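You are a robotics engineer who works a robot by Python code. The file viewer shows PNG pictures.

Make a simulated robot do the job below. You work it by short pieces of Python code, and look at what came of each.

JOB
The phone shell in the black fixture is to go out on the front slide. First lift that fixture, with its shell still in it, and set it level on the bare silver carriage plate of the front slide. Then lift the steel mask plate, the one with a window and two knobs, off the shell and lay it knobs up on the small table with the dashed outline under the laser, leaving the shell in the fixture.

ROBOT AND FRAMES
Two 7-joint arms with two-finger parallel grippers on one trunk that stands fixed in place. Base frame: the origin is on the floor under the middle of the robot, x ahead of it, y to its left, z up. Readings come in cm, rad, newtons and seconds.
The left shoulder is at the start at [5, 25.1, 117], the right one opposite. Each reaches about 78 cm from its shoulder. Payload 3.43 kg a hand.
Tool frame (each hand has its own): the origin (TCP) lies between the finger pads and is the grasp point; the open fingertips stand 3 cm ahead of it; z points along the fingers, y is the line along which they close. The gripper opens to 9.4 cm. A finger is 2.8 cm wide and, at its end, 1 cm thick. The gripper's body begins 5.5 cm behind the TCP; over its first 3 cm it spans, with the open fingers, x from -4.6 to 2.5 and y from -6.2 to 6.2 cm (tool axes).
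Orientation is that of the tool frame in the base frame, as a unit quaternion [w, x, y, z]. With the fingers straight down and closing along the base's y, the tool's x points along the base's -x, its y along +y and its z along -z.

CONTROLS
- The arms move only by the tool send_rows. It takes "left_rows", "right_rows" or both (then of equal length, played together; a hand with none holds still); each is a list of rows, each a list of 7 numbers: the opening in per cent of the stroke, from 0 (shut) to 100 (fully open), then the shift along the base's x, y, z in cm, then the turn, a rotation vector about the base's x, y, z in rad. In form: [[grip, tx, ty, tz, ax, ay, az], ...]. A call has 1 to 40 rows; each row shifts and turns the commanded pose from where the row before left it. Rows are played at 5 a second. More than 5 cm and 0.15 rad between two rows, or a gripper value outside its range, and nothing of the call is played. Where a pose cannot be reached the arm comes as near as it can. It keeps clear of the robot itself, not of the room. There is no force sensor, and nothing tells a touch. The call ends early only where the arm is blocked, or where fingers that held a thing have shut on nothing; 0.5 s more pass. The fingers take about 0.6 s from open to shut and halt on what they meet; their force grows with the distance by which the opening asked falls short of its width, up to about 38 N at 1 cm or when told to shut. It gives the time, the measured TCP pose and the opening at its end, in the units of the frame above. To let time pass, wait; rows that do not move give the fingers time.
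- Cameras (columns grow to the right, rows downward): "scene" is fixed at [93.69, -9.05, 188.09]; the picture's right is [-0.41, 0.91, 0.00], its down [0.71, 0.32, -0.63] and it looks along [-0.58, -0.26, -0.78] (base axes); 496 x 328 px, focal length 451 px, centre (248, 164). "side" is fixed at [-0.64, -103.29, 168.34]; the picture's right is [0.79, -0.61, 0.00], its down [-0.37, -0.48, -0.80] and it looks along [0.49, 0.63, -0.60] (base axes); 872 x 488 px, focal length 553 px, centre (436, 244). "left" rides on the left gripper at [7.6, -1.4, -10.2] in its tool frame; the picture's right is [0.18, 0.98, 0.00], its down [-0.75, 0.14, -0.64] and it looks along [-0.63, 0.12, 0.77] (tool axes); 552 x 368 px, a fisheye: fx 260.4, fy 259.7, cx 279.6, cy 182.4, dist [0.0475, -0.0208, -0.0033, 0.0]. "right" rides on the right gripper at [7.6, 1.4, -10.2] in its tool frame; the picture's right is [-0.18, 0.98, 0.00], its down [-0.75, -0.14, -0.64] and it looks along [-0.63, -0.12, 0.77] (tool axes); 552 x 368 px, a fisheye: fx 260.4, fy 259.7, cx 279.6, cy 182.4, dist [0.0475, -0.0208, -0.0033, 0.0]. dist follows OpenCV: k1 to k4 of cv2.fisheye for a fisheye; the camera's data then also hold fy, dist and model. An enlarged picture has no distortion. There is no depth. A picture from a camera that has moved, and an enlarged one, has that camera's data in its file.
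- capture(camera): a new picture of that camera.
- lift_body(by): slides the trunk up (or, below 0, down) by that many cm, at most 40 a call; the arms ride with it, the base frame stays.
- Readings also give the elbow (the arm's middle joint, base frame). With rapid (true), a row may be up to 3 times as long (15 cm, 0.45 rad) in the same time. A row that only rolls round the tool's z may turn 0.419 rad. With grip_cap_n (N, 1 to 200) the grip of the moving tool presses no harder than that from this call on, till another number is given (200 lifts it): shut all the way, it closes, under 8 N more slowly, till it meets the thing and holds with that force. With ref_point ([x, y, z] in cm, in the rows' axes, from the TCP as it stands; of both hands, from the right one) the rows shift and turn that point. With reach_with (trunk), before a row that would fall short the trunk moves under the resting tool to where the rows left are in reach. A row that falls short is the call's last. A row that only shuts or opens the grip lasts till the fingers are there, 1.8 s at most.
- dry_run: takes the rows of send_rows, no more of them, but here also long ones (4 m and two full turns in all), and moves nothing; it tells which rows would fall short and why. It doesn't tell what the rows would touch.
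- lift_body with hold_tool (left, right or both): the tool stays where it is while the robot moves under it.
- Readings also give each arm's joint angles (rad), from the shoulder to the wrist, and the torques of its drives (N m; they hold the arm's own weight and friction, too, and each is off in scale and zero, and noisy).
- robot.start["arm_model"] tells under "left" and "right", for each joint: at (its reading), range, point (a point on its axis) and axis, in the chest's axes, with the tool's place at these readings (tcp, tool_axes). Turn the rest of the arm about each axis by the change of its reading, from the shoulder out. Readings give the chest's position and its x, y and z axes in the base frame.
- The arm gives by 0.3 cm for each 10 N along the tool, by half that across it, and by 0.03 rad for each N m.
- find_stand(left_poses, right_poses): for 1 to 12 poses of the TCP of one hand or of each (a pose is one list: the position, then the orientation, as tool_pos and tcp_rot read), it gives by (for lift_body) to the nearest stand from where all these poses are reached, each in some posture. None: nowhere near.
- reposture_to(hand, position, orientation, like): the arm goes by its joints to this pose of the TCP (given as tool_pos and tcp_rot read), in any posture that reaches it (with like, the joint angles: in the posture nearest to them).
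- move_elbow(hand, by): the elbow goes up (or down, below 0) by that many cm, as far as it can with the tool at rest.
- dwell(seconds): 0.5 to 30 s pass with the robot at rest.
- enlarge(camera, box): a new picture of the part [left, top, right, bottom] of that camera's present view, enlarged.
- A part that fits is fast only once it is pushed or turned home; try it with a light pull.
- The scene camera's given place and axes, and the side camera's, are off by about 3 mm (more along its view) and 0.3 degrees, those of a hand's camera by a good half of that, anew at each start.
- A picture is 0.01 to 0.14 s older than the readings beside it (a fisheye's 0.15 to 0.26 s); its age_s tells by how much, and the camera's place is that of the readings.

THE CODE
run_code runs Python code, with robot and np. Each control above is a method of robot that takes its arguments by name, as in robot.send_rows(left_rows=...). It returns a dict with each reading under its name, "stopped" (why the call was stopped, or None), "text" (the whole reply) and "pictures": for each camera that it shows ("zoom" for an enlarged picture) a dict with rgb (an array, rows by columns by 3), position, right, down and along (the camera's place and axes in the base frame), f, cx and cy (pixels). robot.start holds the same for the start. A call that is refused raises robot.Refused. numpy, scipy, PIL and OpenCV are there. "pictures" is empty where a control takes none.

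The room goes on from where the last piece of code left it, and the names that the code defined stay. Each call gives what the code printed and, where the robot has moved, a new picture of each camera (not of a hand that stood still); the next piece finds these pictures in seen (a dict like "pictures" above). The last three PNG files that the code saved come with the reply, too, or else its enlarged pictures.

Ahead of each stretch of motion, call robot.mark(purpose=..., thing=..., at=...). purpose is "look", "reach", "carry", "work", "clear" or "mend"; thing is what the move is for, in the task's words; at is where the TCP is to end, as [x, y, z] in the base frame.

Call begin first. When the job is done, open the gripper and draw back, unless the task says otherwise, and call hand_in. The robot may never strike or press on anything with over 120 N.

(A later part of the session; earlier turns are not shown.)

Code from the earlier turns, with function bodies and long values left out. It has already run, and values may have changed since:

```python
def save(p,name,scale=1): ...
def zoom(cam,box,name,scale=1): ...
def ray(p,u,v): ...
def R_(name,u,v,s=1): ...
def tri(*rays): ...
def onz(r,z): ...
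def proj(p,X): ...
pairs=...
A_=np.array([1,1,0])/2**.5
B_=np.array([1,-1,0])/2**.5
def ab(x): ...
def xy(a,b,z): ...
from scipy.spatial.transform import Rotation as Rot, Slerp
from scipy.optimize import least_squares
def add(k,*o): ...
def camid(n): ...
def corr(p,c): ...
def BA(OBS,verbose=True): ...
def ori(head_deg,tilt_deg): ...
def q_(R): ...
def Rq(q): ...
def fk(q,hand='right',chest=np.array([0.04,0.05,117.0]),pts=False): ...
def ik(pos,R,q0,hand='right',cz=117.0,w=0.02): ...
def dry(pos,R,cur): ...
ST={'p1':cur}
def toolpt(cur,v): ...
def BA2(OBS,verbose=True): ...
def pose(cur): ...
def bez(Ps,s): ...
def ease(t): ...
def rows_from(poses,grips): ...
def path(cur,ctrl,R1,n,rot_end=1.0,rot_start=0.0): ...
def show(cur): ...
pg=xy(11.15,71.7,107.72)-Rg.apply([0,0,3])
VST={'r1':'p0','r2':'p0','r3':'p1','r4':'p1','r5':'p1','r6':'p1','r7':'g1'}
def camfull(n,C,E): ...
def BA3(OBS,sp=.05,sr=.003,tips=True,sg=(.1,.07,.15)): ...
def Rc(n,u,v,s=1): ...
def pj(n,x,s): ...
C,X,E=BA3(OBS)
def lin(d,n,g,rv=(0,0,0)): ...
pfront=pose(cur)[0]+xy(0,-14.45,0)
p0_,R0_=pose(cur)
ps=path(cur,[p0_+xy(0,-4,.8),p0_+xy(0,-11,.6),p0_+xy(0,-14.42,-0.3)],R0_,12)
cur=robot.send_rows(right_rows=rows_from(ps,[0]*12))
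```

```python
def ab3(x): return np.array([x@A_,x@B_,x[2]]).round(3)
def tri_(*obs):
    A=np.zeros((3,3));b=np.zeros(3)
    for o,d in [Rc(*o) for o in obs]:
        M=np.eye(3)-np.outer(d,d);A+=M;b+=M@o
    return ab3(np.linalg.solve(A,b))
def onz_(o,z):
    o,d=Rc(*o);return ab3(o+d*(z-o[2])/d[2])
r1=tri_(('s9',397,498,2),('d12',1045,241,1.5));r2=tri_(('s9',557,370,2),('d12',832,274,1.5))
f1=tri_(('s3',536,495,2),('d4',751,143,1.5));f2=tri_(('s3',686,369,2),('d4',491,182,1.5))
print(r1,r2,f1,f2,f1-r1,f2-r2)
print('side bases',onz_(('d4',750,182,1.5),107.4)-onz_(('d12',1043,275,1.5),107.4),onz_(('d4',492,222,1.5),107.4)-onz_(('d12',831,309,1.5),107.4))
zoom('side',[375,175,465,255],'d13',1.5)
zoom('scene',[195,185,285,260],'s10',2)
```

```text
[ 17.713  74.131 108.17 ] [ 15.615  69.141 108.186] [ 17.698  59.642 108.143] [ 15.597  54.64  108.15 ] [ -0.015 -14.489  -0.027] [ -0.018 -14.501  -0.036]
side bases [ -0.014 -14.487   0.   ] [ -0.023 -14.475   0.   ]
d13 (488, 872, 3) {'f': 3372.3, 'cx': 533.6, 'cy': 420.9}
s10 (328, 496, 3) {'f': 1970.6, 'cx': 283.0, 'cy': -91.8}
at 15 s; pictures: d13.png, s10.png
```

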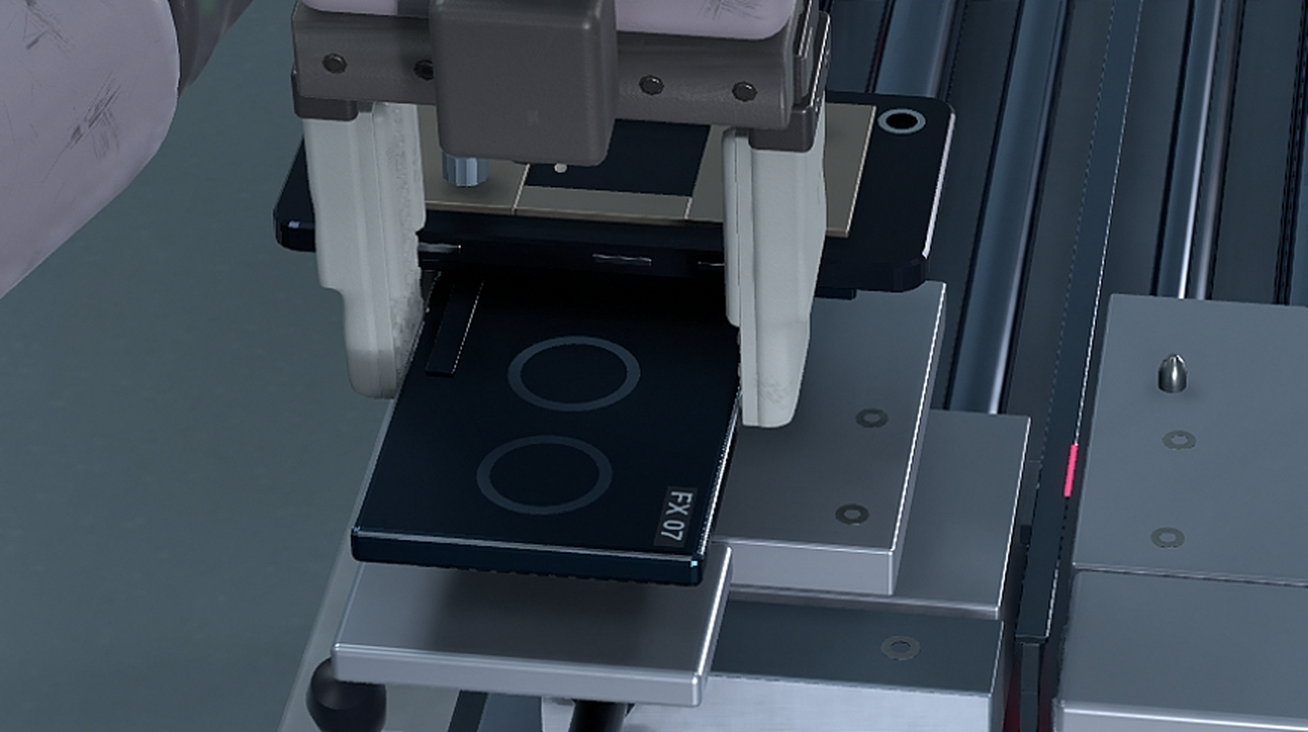

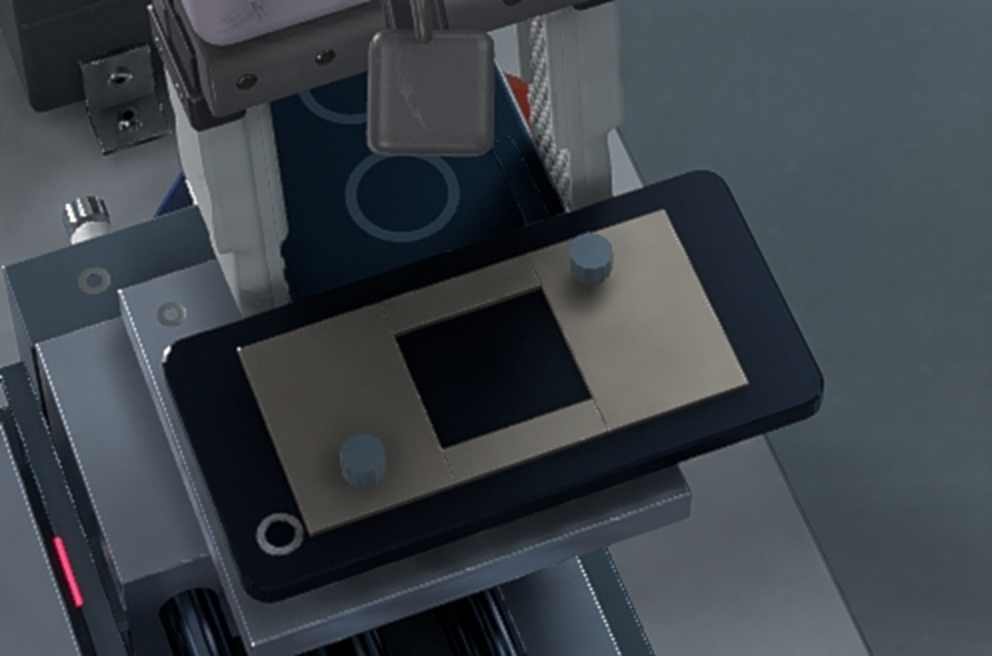

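```python
ref={k:tri_(*pairs[k]) for k in pairs if not k.startswith(('car','screw','pin'))}
def fitpose(obs,ctr=np.array([16.65,71.65,107.4]),x0=(0,-14.5,2,0,0,0)):
    c=xy(*ctr)
    def f(x):
        R=Rot.from_rotvec(xy(*x[3:]));r=[]
        for k,(n,u,v,s) in obs:
            Xw=c+xy(*x[:3])+R.apply(xy(*ref[k])-c)
            r.append(proj(camfull(n,C,E),Xw)-np.array([(u+.5)/s-.5,(v+.5)/s-.5]))
        return np.concatenate(r)
    s=least_squares(f,x0);print('shift',s.x[:3],'rot(a,b,z)',s.x[3:].round(4),'rms',np.sqrt(np.mean(s.fun**2)).round(2));return s.x
o=[('cam ring',('d13',902,121,1.5)),('mask far,+y',('d13',876,106,1.5)),('mask far,-y',('d13',849,232,1.5)),('ring1',('d13',544,475,1.5)),('ring2',('d13',574,374,1.5)),('fx corner far',('d13',699,561,1.5)),('fx corner near',('d13',353,531,1.5)),
('cam ring',('s10',280,533,2)),('mask far,+y',('s10',311,534,2)),('mask far,-y',('s10',238,349,2)),('mask near,+y',('s10',747,383,2)),('mask NL(near-robot,-y)',('s10',665,209,2)),('knobA top',('s10',591,252,2)),('knobB top',('s10',362,454,2)),('ring2',('s10',402,195,2))]
x=fitpose(o)
```

```text
shift [  0.027 -14.505   1.909] rot(a,b,z) [ 0.008  0.008 -0.   ] rms 0.51
at 15 s; pictures: none, as the robot has not moved
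```

```python
cur=robot.send_rows(right_rows=lin(xy(-.03,0,-2.08),8,0));show(cur);ST['g5']=cur
zoom('side',[375,185,465,265],'d14',1.5)
zoom('scene',[195,185,285,260],'s11',2)
zoom('right',[150,10,410,230],'r11',2);VST['r11']='g5'
```

```text
stopped None tcp [ 10.86  57.25 110.71] tip [ 11.23  57.24 107.73] w 6.97 
 y axis [ 0.004  1.    -0.003] tilt 7.03 q [2.262, 0.909, -2.147, 1.564, -1.134, 1.457, -0.255] tq [11.76, -4.4, 6.31, -1.93, -0.18, -0.69, 0.1] chest [0.05, 0.05, 116.98]
d14 (488, 872, 3) {'f': 3372.3, 'cx': 533.6, 'cy': 359.9}
s11 (328, 496, 3) {'f': 1970.6, 'cx': 283.0, 'cy': -91.8}
r11 (552, 552, 3) {'f': 434.3, 'cx': 274.7, 'cy': 415.9}
at 17 s; pictures: scene, right, side, d14.png, s11.png, r11.png
```

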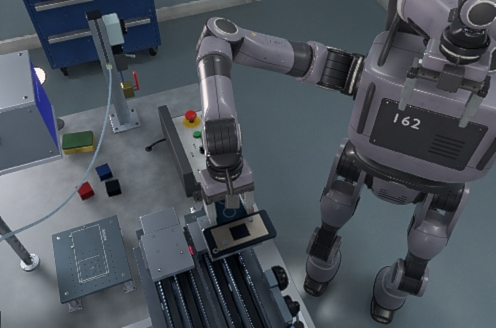

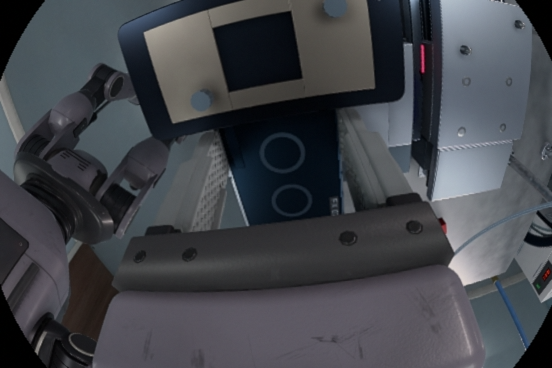

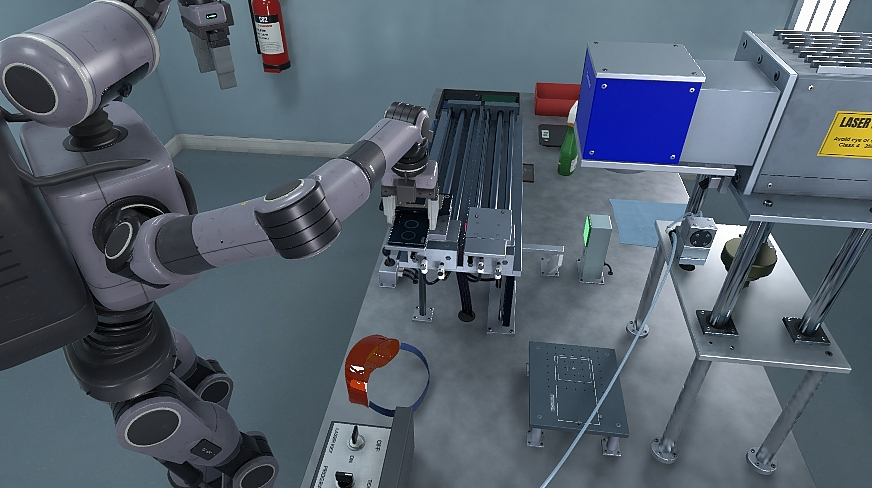

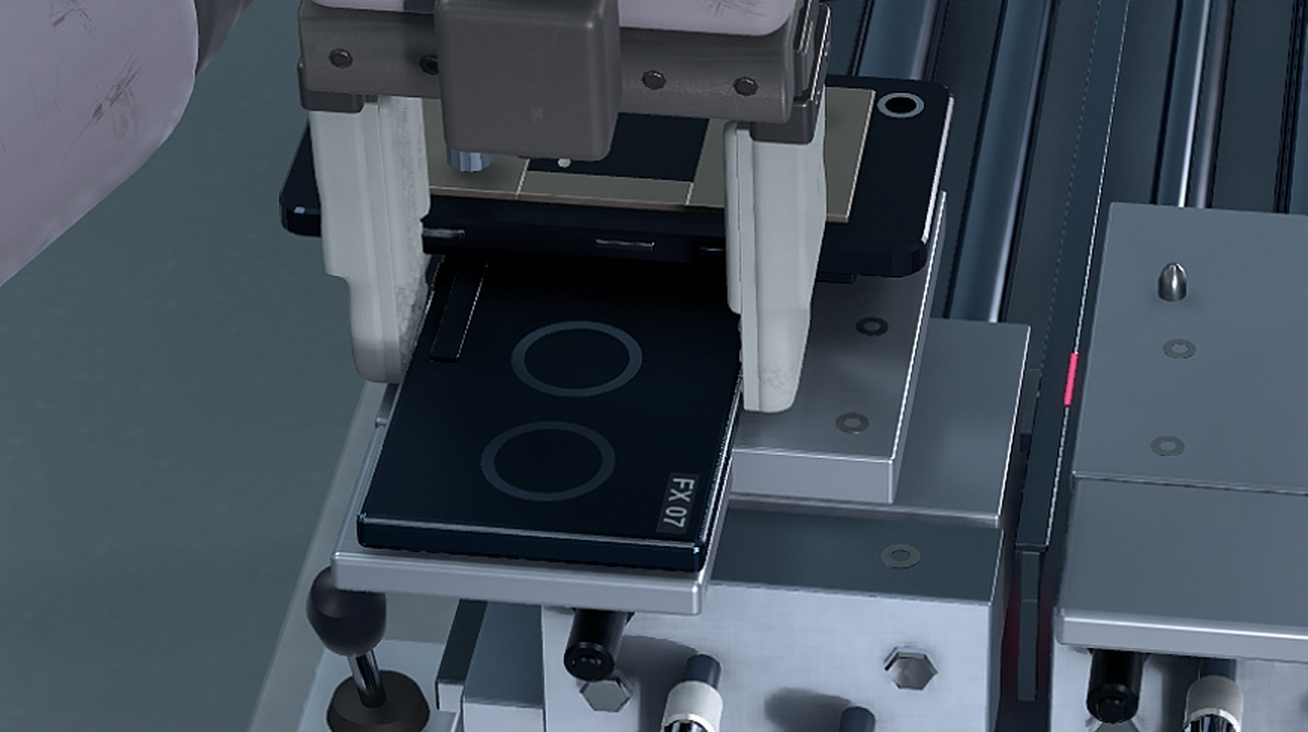

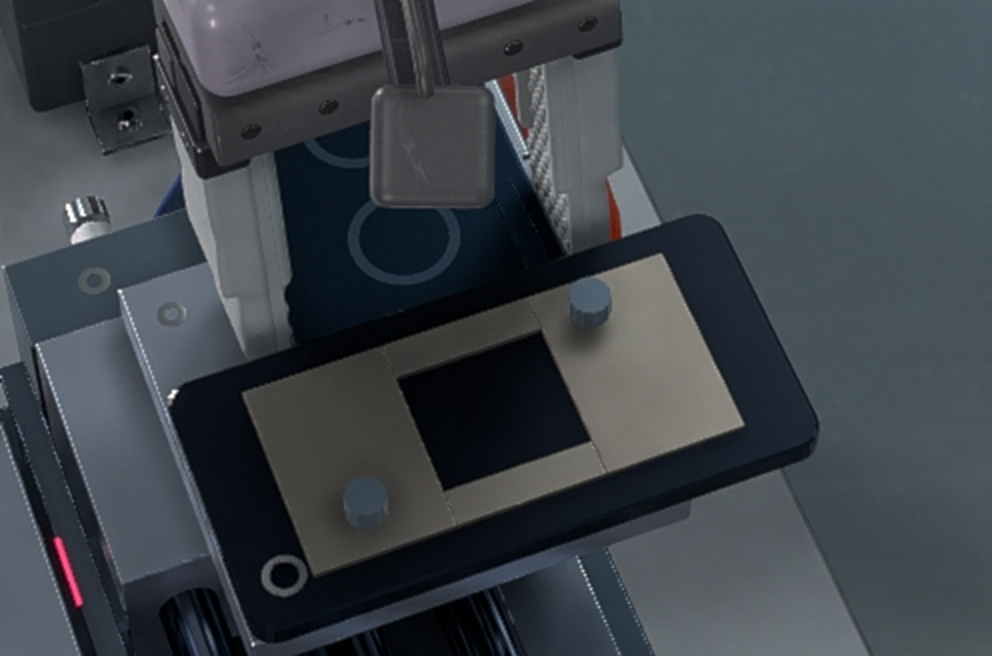

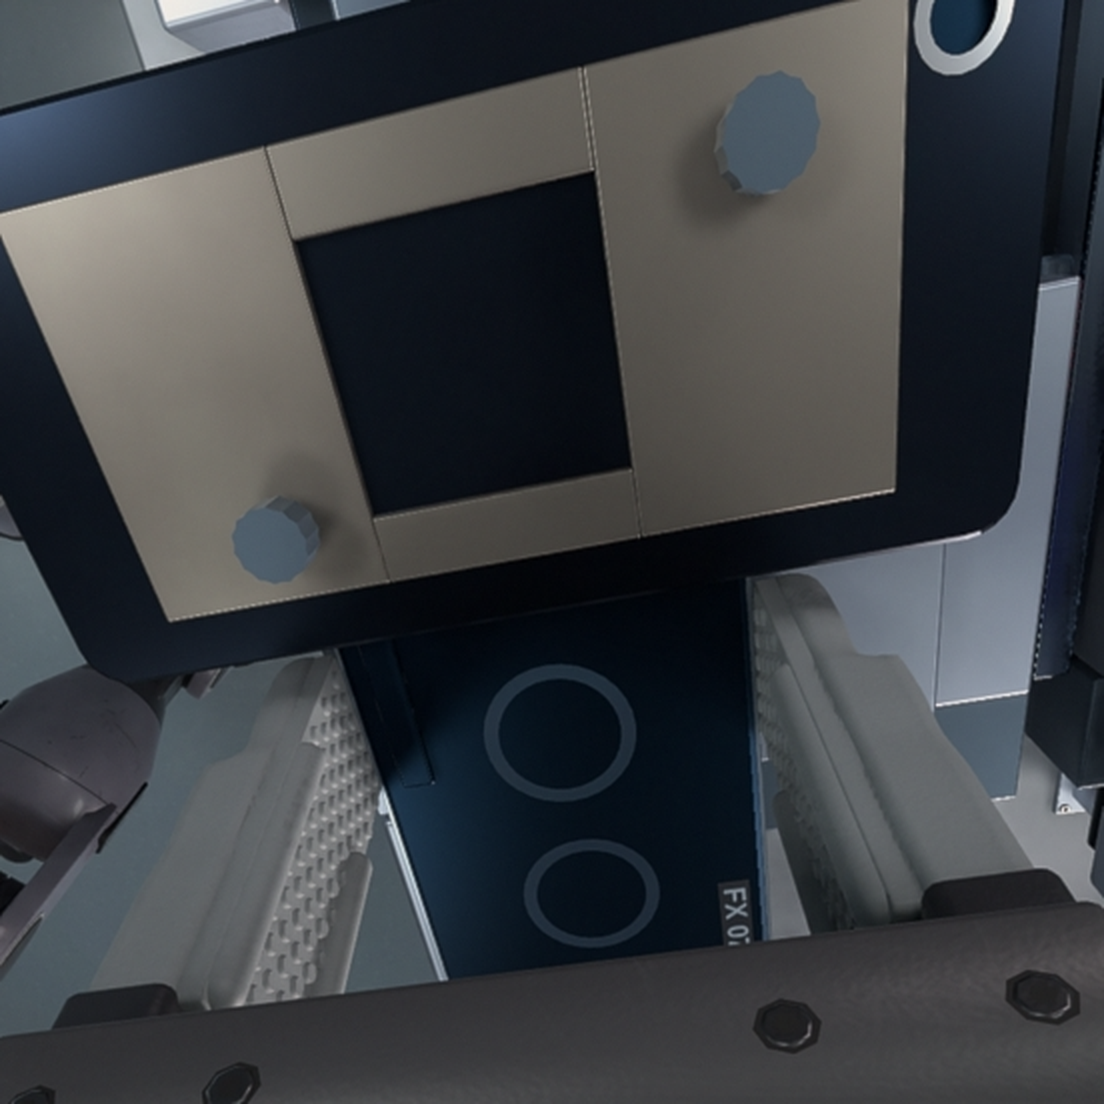

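```python
o=[('cam ring',('d14',900,105,1.5)),('mask far,+y',('d14',874,91,1.5)),('mask far,-y',('d14',848,217,1.5)),('ring1',('d14',548,461,1.5)),('ring2',('d14',577,359,1.5)),('fx corner far',('d14',701,546,1.5)),('fx corner near',('d14',360,517,1.5)),
('cam ring',('s11',284,575,2)),('mask far,+y',('s11',315,576,2)),('mask far,-y',('s11',243,393,2)),('mask near,+y',('s11',743,426,2)),('mask NL(near-robot,-y)',('s11',663,253,2)),('knobA top',('s11',590,296,2)),('knobB top',('s11',365,497,2)),('ring2',('s11',404,238,2))]
x=fitpose(o)
for k in ref: print(k,ref[k]+x[:3])
qn=np.array(cur['right_joint angles'])
kA=ref['knobA top']+x[:3]
for t in (35,40,45,50):
    R=ori(45,t);p=xy(kA[0],kA[1],109.9)-R.apply([-1.4,0,3])
    q,e1,e2=ik(p,R,qn);Ps=fk(q,pts=True)[2];print('pick',t,q,round(e1,2),ab(Ps[3]),ab(Ps[5]))
    for hd in(-45,):
      for cz in (117,112,107,102):
        R=ori(hd,t);p=xy(-2.2,88.3,85.4)-R.apply([-1.4,0,3])
        q2,e1,e2=ik(p,R,q,cz=cz);Ps=fk(q2,chest=np.array([0,0,cz]),pts=True)[2];print('   place',hd,cz,q2,round(e1,2),ab(Ps[3]),ab(Ps[5]),np.linalg.norm(p-R.apply([0,0,19])-[5,-25.1,cz]).round(1))
```

```text
shift [ -0.002 -14.505  -0.013] rot(a,b,z) [0.006 0.003 0.002] rms 0.45
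mask NL(near-robot,-y) [ 14.131  51.941 109.726]
mask far,-y [ 14.135  62.318 109.762]
mask far,+y [ 19.137  62.322 109.765]
mask near,+y [ 19.12   51.932 109.744]
knobA top [ 15.089  54.131 110.553]
knobB top [ 18.135  60.737 110.571]
cam ring [ 18.81   62.944 109.618]
ring1 [  6.926  57.164 108.18 ]
ring2 [ 10.533  57.141 108.169]
fx corner far [  4.683  60.55  108.116]
fx corner near [  4.673  53.74  108.136]
pick 35 [ 2.274  1.126 -2.056  1.819 -1.156  1.054 -0.173] 0.0 [-24.41  47.94 125.61] [  3.62  54.12 128.72]
   place -45 117 [ 1.449  0.713 -2.238  0.39  -1.23   0.671  0.577] 0.0 [-10.73  50.63 112.9 ] [ -2.26  76.83 104.22] 58.2
   place -45 112 [ 1.631  0.788 -2.307  0.568 -1.32   0.731  0.663] 0.0 [-12.78  51.09 111.98] [ -2.26  76.83 104.22] 57.4
   place -45 107 [ 1.765  0.82  -2.32   0.636 -1.364  0.819  0.665] 0.0 [-13.87  50.99 109.78] [ -2.26  76.83 104.22] 56.9
   place -45 102 [ 1.869  0.822 -2.315  0.64  -1.376  0.916  0.629] 0.0 [-14.23  50.71 106.98] [ -2.26  76.83 104.22] 56.9
pick 40 [ 2.267  1.191 -2.056  1.865 -1.165  0.976 -0.192] 0.0 [-25.93  47.67 124.42] [  2.02  54.12 127.65]
   place -45 117 [ 1.538  0.781 -2.368  0.625 -1.459  0.544  0.891] 0.0 [-12.73  51.01 114.85] [ -2.26  75.24 103.15] 57.0
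   place -45 112 [ 1.692  0.846 -2.366  0.751 -1.546  0.637  0.912] 0.0 [-14.59  51.1  113.1 ] [ -2.26  75.24 103.15] 56.0
   place -45 107 [ 1.821  0.881 -2.359  0.812 -1.571  0.735  0.878] 0.0 [-15.83  50.86 110.59] [ -2.26  75.24 103.15] 55.4
   place -45 102 [ 1.931  0.889 -2.352  0.825 -1.56   0.832  0.818] 0.0 [-16.43  50.5  107.68] [ -2.26  75.24 103.15] 55.3
pick 45 [ 2.257  1.254 -2.058  1.907 -1.169  0.894 -0.22 ] 0.0 [-27.35  47.31 123.22] [  0.52  54.12 126.44]
   place -45 117 [ 1.534  0.845 -2.283  0.762 -1.854  0.524  1.198] 0.0 [-14.52  51.05 114.92] [ -2.25  73.74 101.94] 55.9
   place -45 112 [ 1.68   0.91  -2.285  0.878 -1.872  0.622  1.154] 0.0 [-16.38  51.03 112.83] [ -2.25  73.74 101.94] 54.7
   place -45 107 [ 1.819  0.943 -2.302  0.941 -1.841  0.712  1.082] 0.0 [-17.6   50.75 110.29] [ -2.25  73.74 101.94] 54.0
   place -45 102 [ 1.944  0.952 -2.319  0.961 -1.79   0.797  0.998] 0.0 [-18.25  50.34 107.46] [ -2.26  73.74 101.94] 53.8
pick 50 [ 2.245  1.314 -2.065  1.944 -1.164  0.809 -0.259] 0.0 [-28.64  46.87 122.05] [ -0.87  54.12 125.11]
   place -45 117 [ 1.453  0.911 -2.086  0.857 -2.238  0.572  1.419] 0.0 [-16.39  50.86 113.72] [ -2.25  72.35 100.61] 55.0
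   place -45 112 [ 1.612  0.972 -2.137  0.972 -2.186  0.654  1.344] 0.0 [-18.06  50.87 111.68] [ -2.25  72.35 100.61] 53.7
   place -45 107 [ 1.766  1.006 -2.187  1.04  -2.115  0.728  1.254] 0.0 [-19.2   50.62 109.23] [ -2.25  72.35 100.61] 52.8
   place -45 102 [ 1.909  1.016 -2.231  1.068 -2.035  0.799  1.157] 0.0 [-19.86  50.24 106.5 ] [ -2.25  72.35 100.61] 52.5
at 17 s; pictures: none, as the robot has not moved
```

```python
CN=np.array([-1.4,0,3.])
def cpath(cur,ctrl,R1,n,**k):
    p0,R0=pose(cur) if isinstance(cur,dict) else cur
    ps=path((p0+R0.apply(CN),R0),ctrl,R1,n,**k)
    return [(p-R.apply(CN),R) for p,R in ps]
Rk=ori(72,45);ck=xy(kA[0],kA[1],109.9);pk=ck-Rk.apply(CN)
p0_,R0_=pose(cur);c0=p0_+R0_.apply(CN)
n=18
ps=cpath(cur,[c0+xy(-.3,0,4),c0+xy(-.3,0,6.5),ck+xy(-1,0.3,4),ck+xy(0,0,1.8)],Rk,n,rot_start=0.27)
gr=86+(36-86)*ease((np.arange(1,n+1)/n-.4)/.5)
for (p,R),g in zip(ps[1:],gr):
    w=g*.047
    print(ab(p+R.apply(CN)),[ab(p+R.apply([1.4,s*(w+.5),3])) for s in(1,-1)],round(g))
rows=rows_from(ps,gr);print(np.abs(np.linalg.norm(np.array(rows)[:,4:],axis=1)).max())
d=robot.dry_run(right_rows=rows);print(d['text'])
if 'every row' in d['text']:
    robot.mark(purpose='clear',thing='black fixture',at=[float(v) for v in p0_.round(1)])
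    cur=robot.send_rows(right_rows=[[86,0,0,0,0,0,0]]);show(cur)
    robot.mark(purpose='reach',thing='knob of the steel mask plate',at=[float(v) for v in pk.round(1)])
    cur=robot.send_rows(right_rows=rows);show(cur);ST['k1']=cur
    print('corner',ab(toolpt(cur,CN)))
    zoom('side',[375,165,475,255],'d15',1.5)
    zoom('scene',[195,185,285,260],'s12',2)
    zoom('right',[170,20,430,230],'r12',2);VST['r12']='k1'
```

```text
[  9.83  57.24 107.7 ] [array([ 12.63,  61.77, 108.03]), array([ 12.59,  52.69, 108.06])] 86
[  9.8   57.24 108.1 ] [array([ 12.6 ,  61.77, 108.43]), array([ 12.56,  52.69, 108.46])] 86
[  9.77  57.24 108.7 ] [array([ 12.56,  61.77, 109.02]), array([ 12.53,  52.69, 109.05])] 86
[  9.75  57.22 109.43] [array([ 12.54,  61.75, 109.76]), array([ 12.51,  52.67, 109.78])] 86
[  9.77  57.18 110.23] [array([ 12.57,  61.71, 110.56]), array([ 12.53,  52.62, 110.59])] 86
[  9.89  57.08 111.03] [array([ 12.72,  61.59, 111.38]), array([ 12.6 ,  52.51, 111.44])] 86
[ 10.13  56.92 111.77] [array([ 13.05,  61.36, 112.18]), array([ 12.72,  52.29, 112.3 ])] 86
[ 10.51  56.67 112.39] [array([ 13.55,  60.97, 112.89]), array([ 12.93,  52.02, 113.09])] 85
[ 11.04  56.34 112.84] [array([ 14.2 ,  60.33, 113.48]), array([ 13.24,  51.8 , 113.74])] 81
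[ 11.69  55.95 113.12] [array([ 14.94,  59.51, 113.92]), array([ 13.65,  51.62, 114.22])] 74
[ 12.41  55.53 113.2 ] [array([ 15.69,  58.59, 114.2 ]), array([ 14.14,  51.48, 114.5 ])] 67
[ 13.13  55.12 113.12] [array([ 16.38,  57.65, 114.33]), array([ 14.65,  51.39, 114.59])] 59
[ 13.78  54.76 112.91] [array([ 16.94,  56.79, 114.32]), array([ 15.12,  51.34, 114.53])] 50
[ 14.31  54.48 112.61] [array([ 17.34,  56.09, 114.21]), array([ 15.5 ,  51.34, 114.35])] 44
[ 14.69  54.29 112.28] [array([ 17.59,  55.58, 114.04]), array([ 15.75,  51.35, 114.13])] 38
[ 14.93  54.19 111.99] [array([ 17.74,  55.31, 113.86]), array([ 15.85,  51.34, 113.91])] 36
[ 15.05  54.14 111.78] [array([ 17.82,  55.21, 113.73]), array([ 15.86,  51.29, 113.74])] 36
[ 15.09  54.13 111.7 ] [array([ 17.85,  55.19, 113.68]), array([ 15.86,  51.28, 113.68])] 36
0.09174157009185302
every row is in reach
stopped None tcp [ 10.83  57.2  110.47] tip [ 11.19  57.19 107.49] w 8.05 
 y axis [ 0.004  1.    -0.003] tilt 7.03 q [2.258, 0.911, -2.147, 1.566, -1.136, 1.454, -0.255] tq [11.28, -4.72, 5.74, -1.62, 0.01, -0.23, 0.02] chest [0.03, 0.05, 116.97]
stopped None tcp [ 14.07  54.6  114.71] tip [ 15.95  53.64 112.58] w 3.56 
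 y axis [ 0.454  0.891 -0.001] tilt 44.79 q [2.061, 1.141, -1.859, 1.581, -0.778, 1.206, -0.895] tq [10.21, -4.33, 6.3, -0.69, 0.9, -0.59, 0.0] chest [0.04, 0.05, 116.97]
corner [ 15.07  54.09 111.59]
d15 (488, 872, 3) {'f': 2997.6, 'cx': 495.6, 'cy': 428.4}
s12 (328, 496, 3) {'f': 1970.6, 'cx': 283.0, 'cy': -91.8}
r12 (552, 552, 3) {'f': 439.5, 'cx': 223.6, 'cy': 408.2}
at 22 s; pictures: scene, right, side, d15.png, s12.png, r12.png
```

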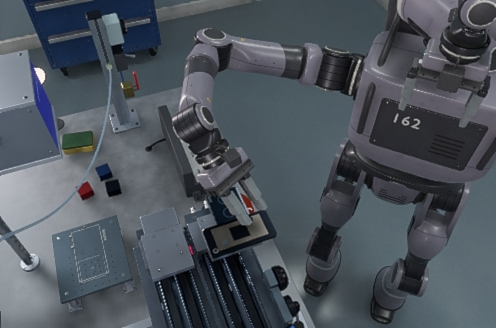

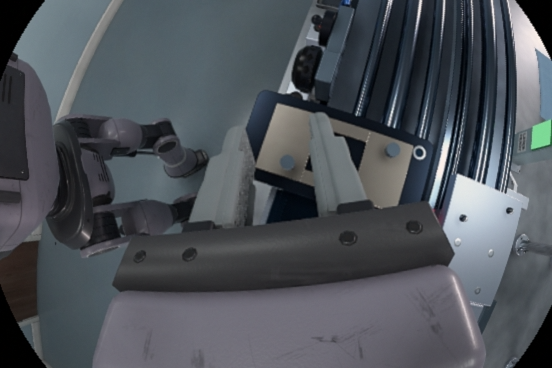

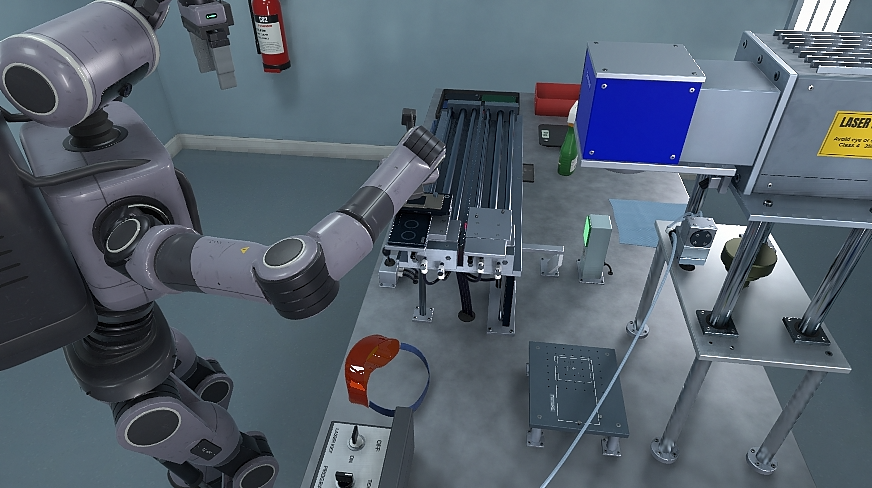

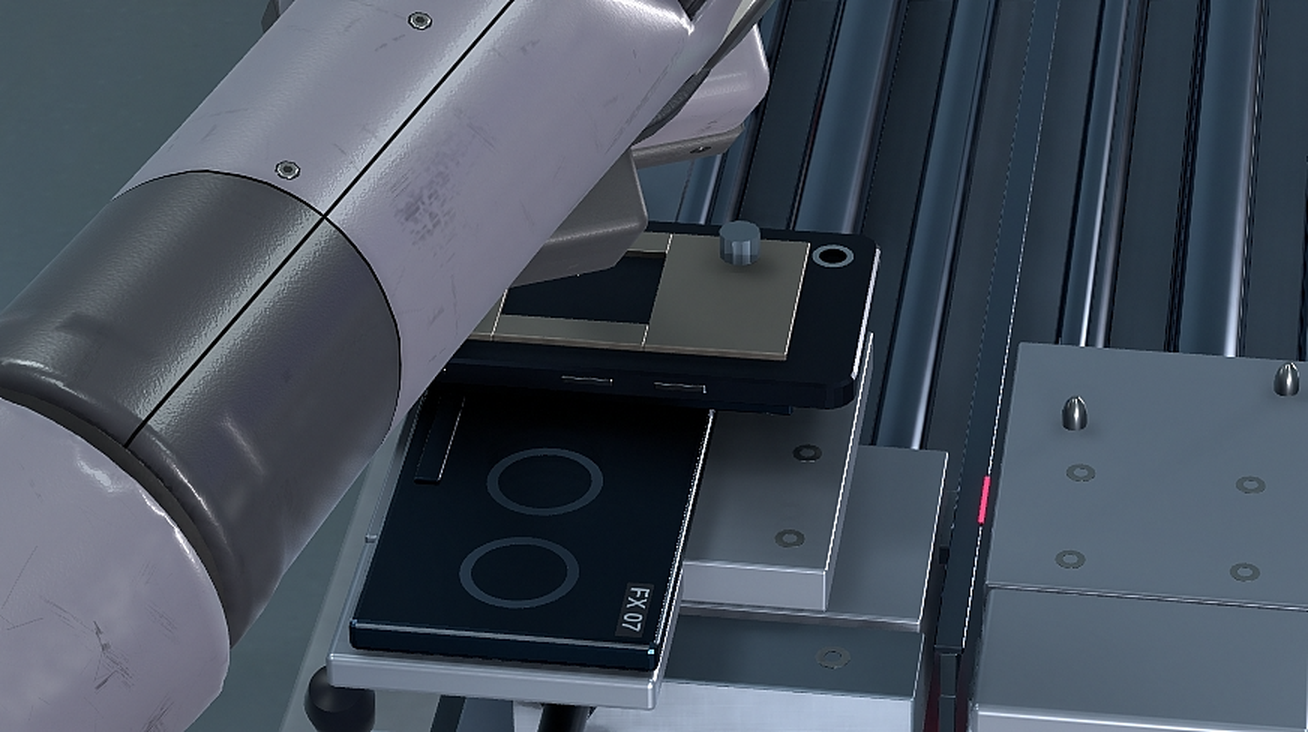

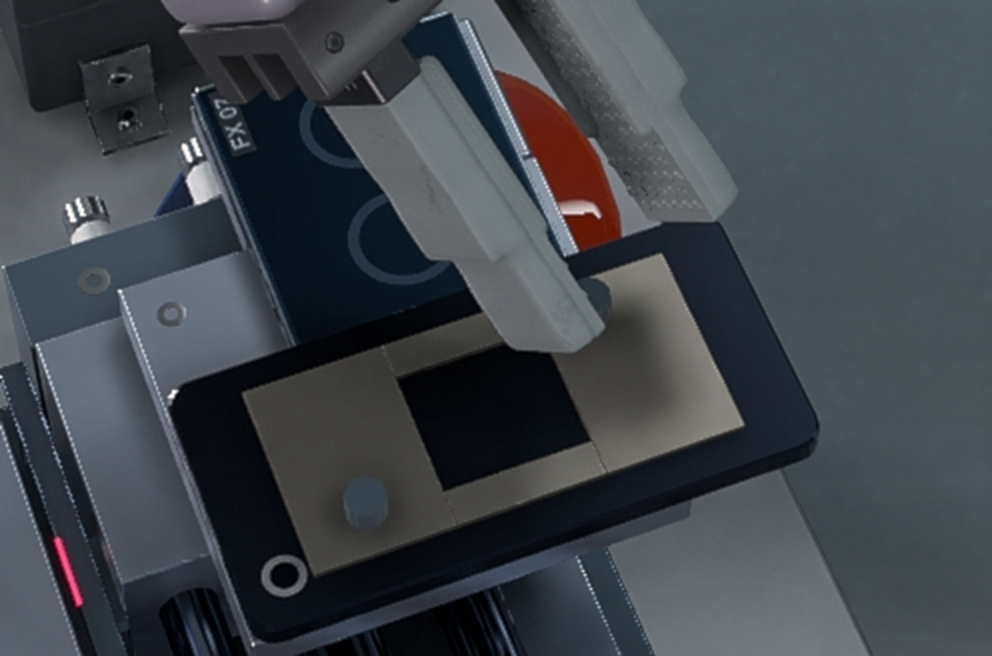

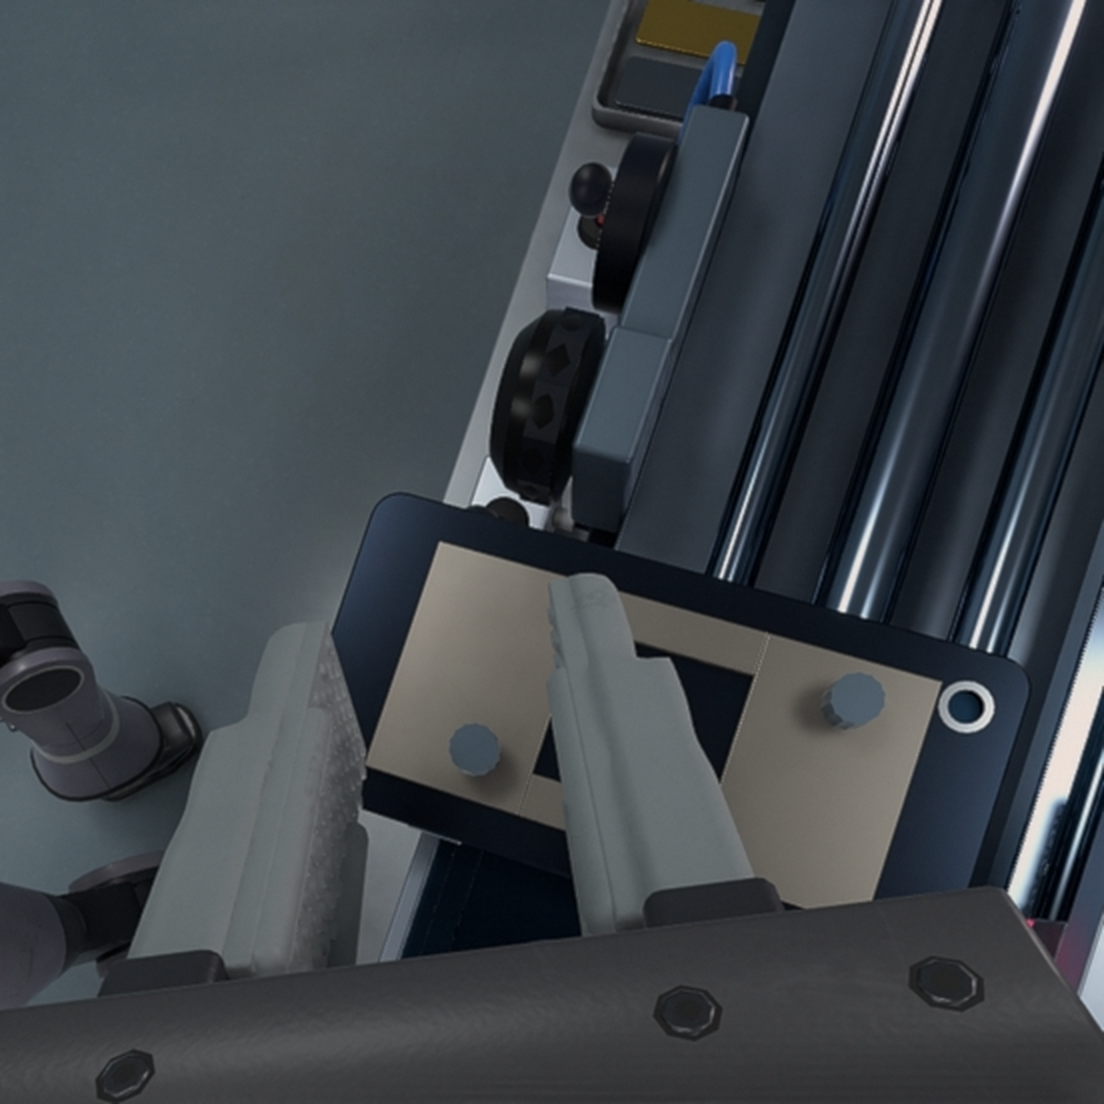

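```python
now={k:ref[k]+x[:3] for k in ref};now['rp1']=r1;now['rp2']=r2
G=np.array([1.398,0,2.957])
def fithand(st,obs,tobs=()):
    p,R=pose(ST[st]);w=ST[st]['right_width']/2+.06
    def f(e):
        EE=dict(E);EE[st]=e;r=[e/([.1]*3+[.004]*3)]
        for Xw,(n,u,v,s) in obs: r.append((proj(camfull(n,C,EE),xy(*Xw))-np.array([(u+.5)/s-.5,(v+.5)/s-.5]))/.7)
        for (sx,sy),(n,u,v,s) in tobs: r.append((proj(camfull(n,C,EE),p+e[:3]+(Rot.from_rotvec(e[3:])*R).apply([G[0]*sx,w*sy,G[2]]))-np.array([(u+.5)/s-.5,(v+.5)/s-.5]))/1.5)
        return np.concatenate(r)
    s=least_squares(f,np.zeros(6));e=s.x;E[st]=e
    print('e',ab3(e[:3]),e[3:],'res',s.fun[6:].round(1));print('corner',ab3(p+e[:3]+(Rot.from_rotvec(e[3:])*R).apply([-G[0],0,G[2]])))
ob=[(now['knobA top'],('r12',475,750,2)),(now['knobB top'],('r12',858,699,2)),(now['cam ring'],('r12',966,707,2)),(now['mask near,+y'],('r12',440,541,2)),(now['mask far,+y'],('r12',942,683,2)),(now['mask NL(near-robot,-y)'],('r12',366,765,2))]
fithand('k1',ob)
fithand('k1',ob,[((-1,-1),('s12',648,219,2)),((1,-1),('s12',714,223,2)),((1,1),('s12',607,328,2))])
for sx,sy in ((1,1),(-1,1),(1,-1),(-1,-1)):
    print(sx,sy,pj('r12',toolpt(cur,[1.4*sx,1.84*sy,2.957])+E['k1'][:3],2))
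print(onz_(('r12',450,750,2),110.55),onz_(('r12',501,750,2),110.55))
```

```text
e [-0.053  0.058  0.211] [-0.001  0.    -0.014] res [-0.7 -2.1  0.3  0.2  0.6  2.   0.2  0.1  0.4  0.  -0.8 -0.2]
corner [ 14.994  54.181 111.836]
e [-0.014  0.025  0.148] [-0.006 -0.001 -0.016] res [-0.9 -1.3  0.9  0.6  1.1  2.2 -0.5  0.   0.9  0.1 -1.4  0.6 -1.5 -0.8 -0.9 -1.2 -2.  -2. ]
corner [ 15.026  54.164 111.768]
1 1 [549. 583.]
-1 1 [567. 725.]
1 -1 [327. 624.]
-1 -1 [369. 758.]
[ 14.912  53.695 110.55 ] [ 15.217  54.654 110.55 ]
at 22 s; pictures: none, as the robot has not moved
```

```python
cur=robot.send_rows(right_rows=lin(xy(.06,-.02,-1.82),5,np.linspace(32,22,5))+[[0,0,0,0,0,0,0]]);show(cur);ST['k2']=cur
print('corner',ab(toolpt(cur,CN)))
zoom('scene',[195,185,285,260],'s13',2)
zoom('right',[170,20,430,230],'r13',2);VST['r13']='k2'
```

```text
stopped None tcp [ 14.1   54.49 112.87] tip [ 15.99  53.54 110.75] w 0.82 
 y axis [0.453 0.891 0.004] tilt 44.93 q [2.025, 1.155, -1.864, 1.604, -0.789, 1.164, -0.915] tq [8.9, -4.0, 5.47, -0.89, 0.3, -0.3, 0.0] chest [0.02, 0.06, 116.97]
corner [ 15.11  53.99 109.76]
s13 (328, 496, 3) {'f': 1970.6, 'cx': 283.0, 'cy': -91.8}
r13 (552, 552, 3) {'f': 439.5, 'cx': 223.6, 'cy': 408.2}
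at 24 s; pictures: scene, right, side, s13.png, r13.png
```

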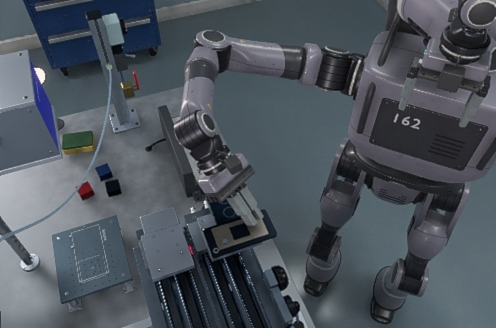

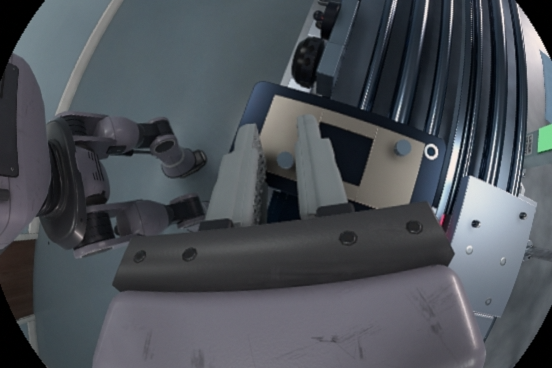

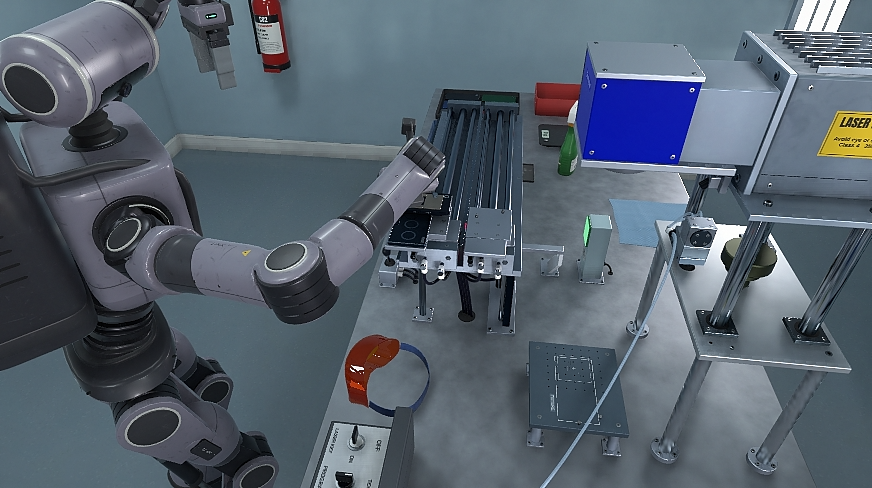

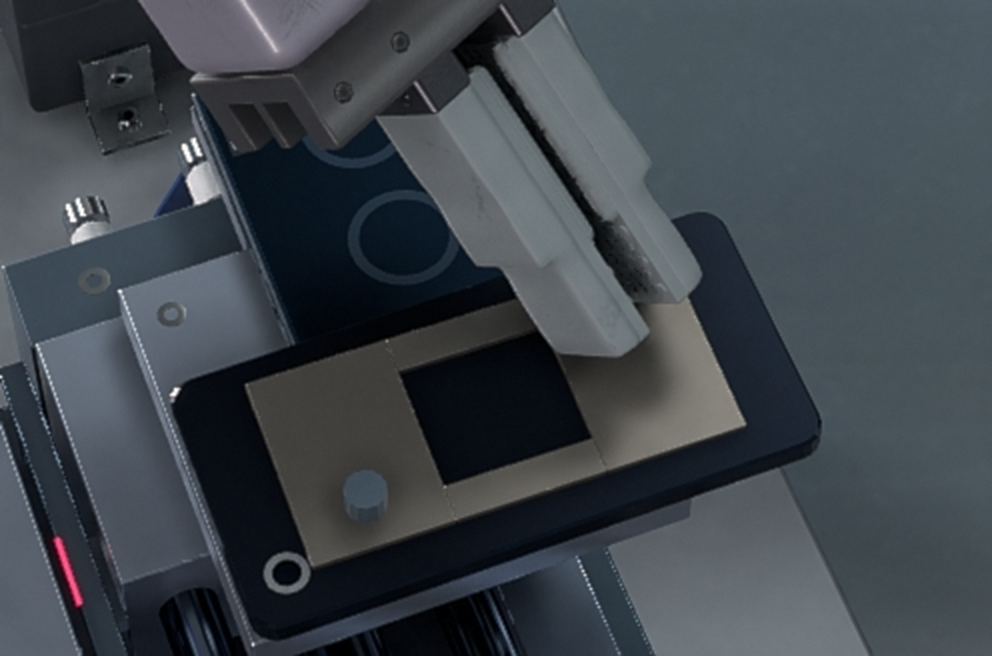

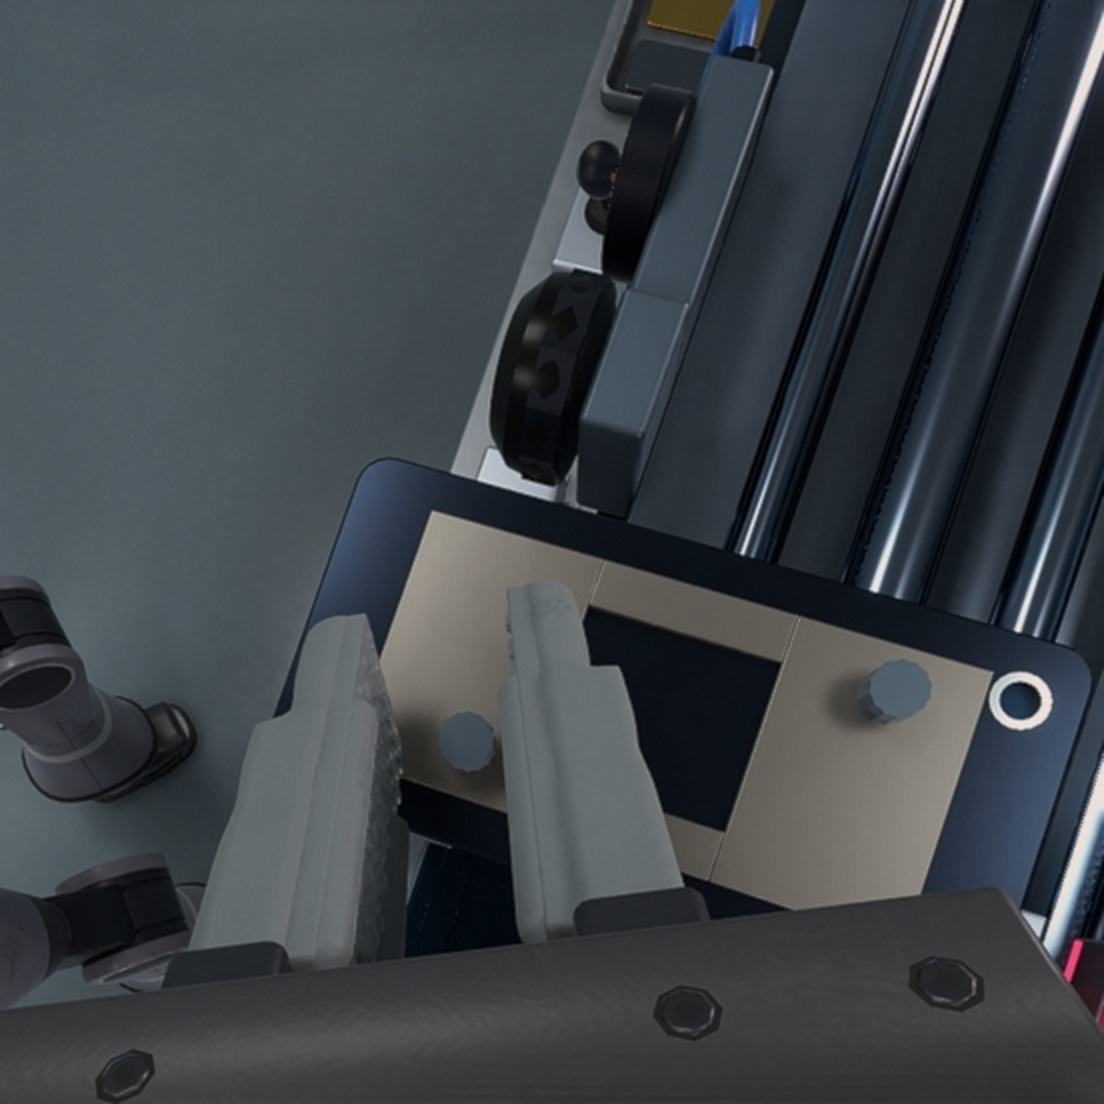

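```python
import time
time.sleep(1.0)
r=robot.capture(camera='right');print(r['text'])
zoom('scene',[195,185,285,260],'s14',2)
zoom('right',[220,70,440,230],'r14',2);VST['r14']='k2'
zoom('side',[390,185,470,245],'d16',1.5)
```

```text
taken
s14 (328, 496, 3) {'f': 1970.6, 'cx': 283.0, 'cy': -91.8}
r14 (552, 552, 3) {'f': 556.8, 'cx': 136.9, 'cy': 363.3}
d16 (488, 872, 3) {'f': 4496.4, 'cx': 484.8, 'cy': 479.9}
at 24 s; pictures: s14.png, r14.png, d16.png
```

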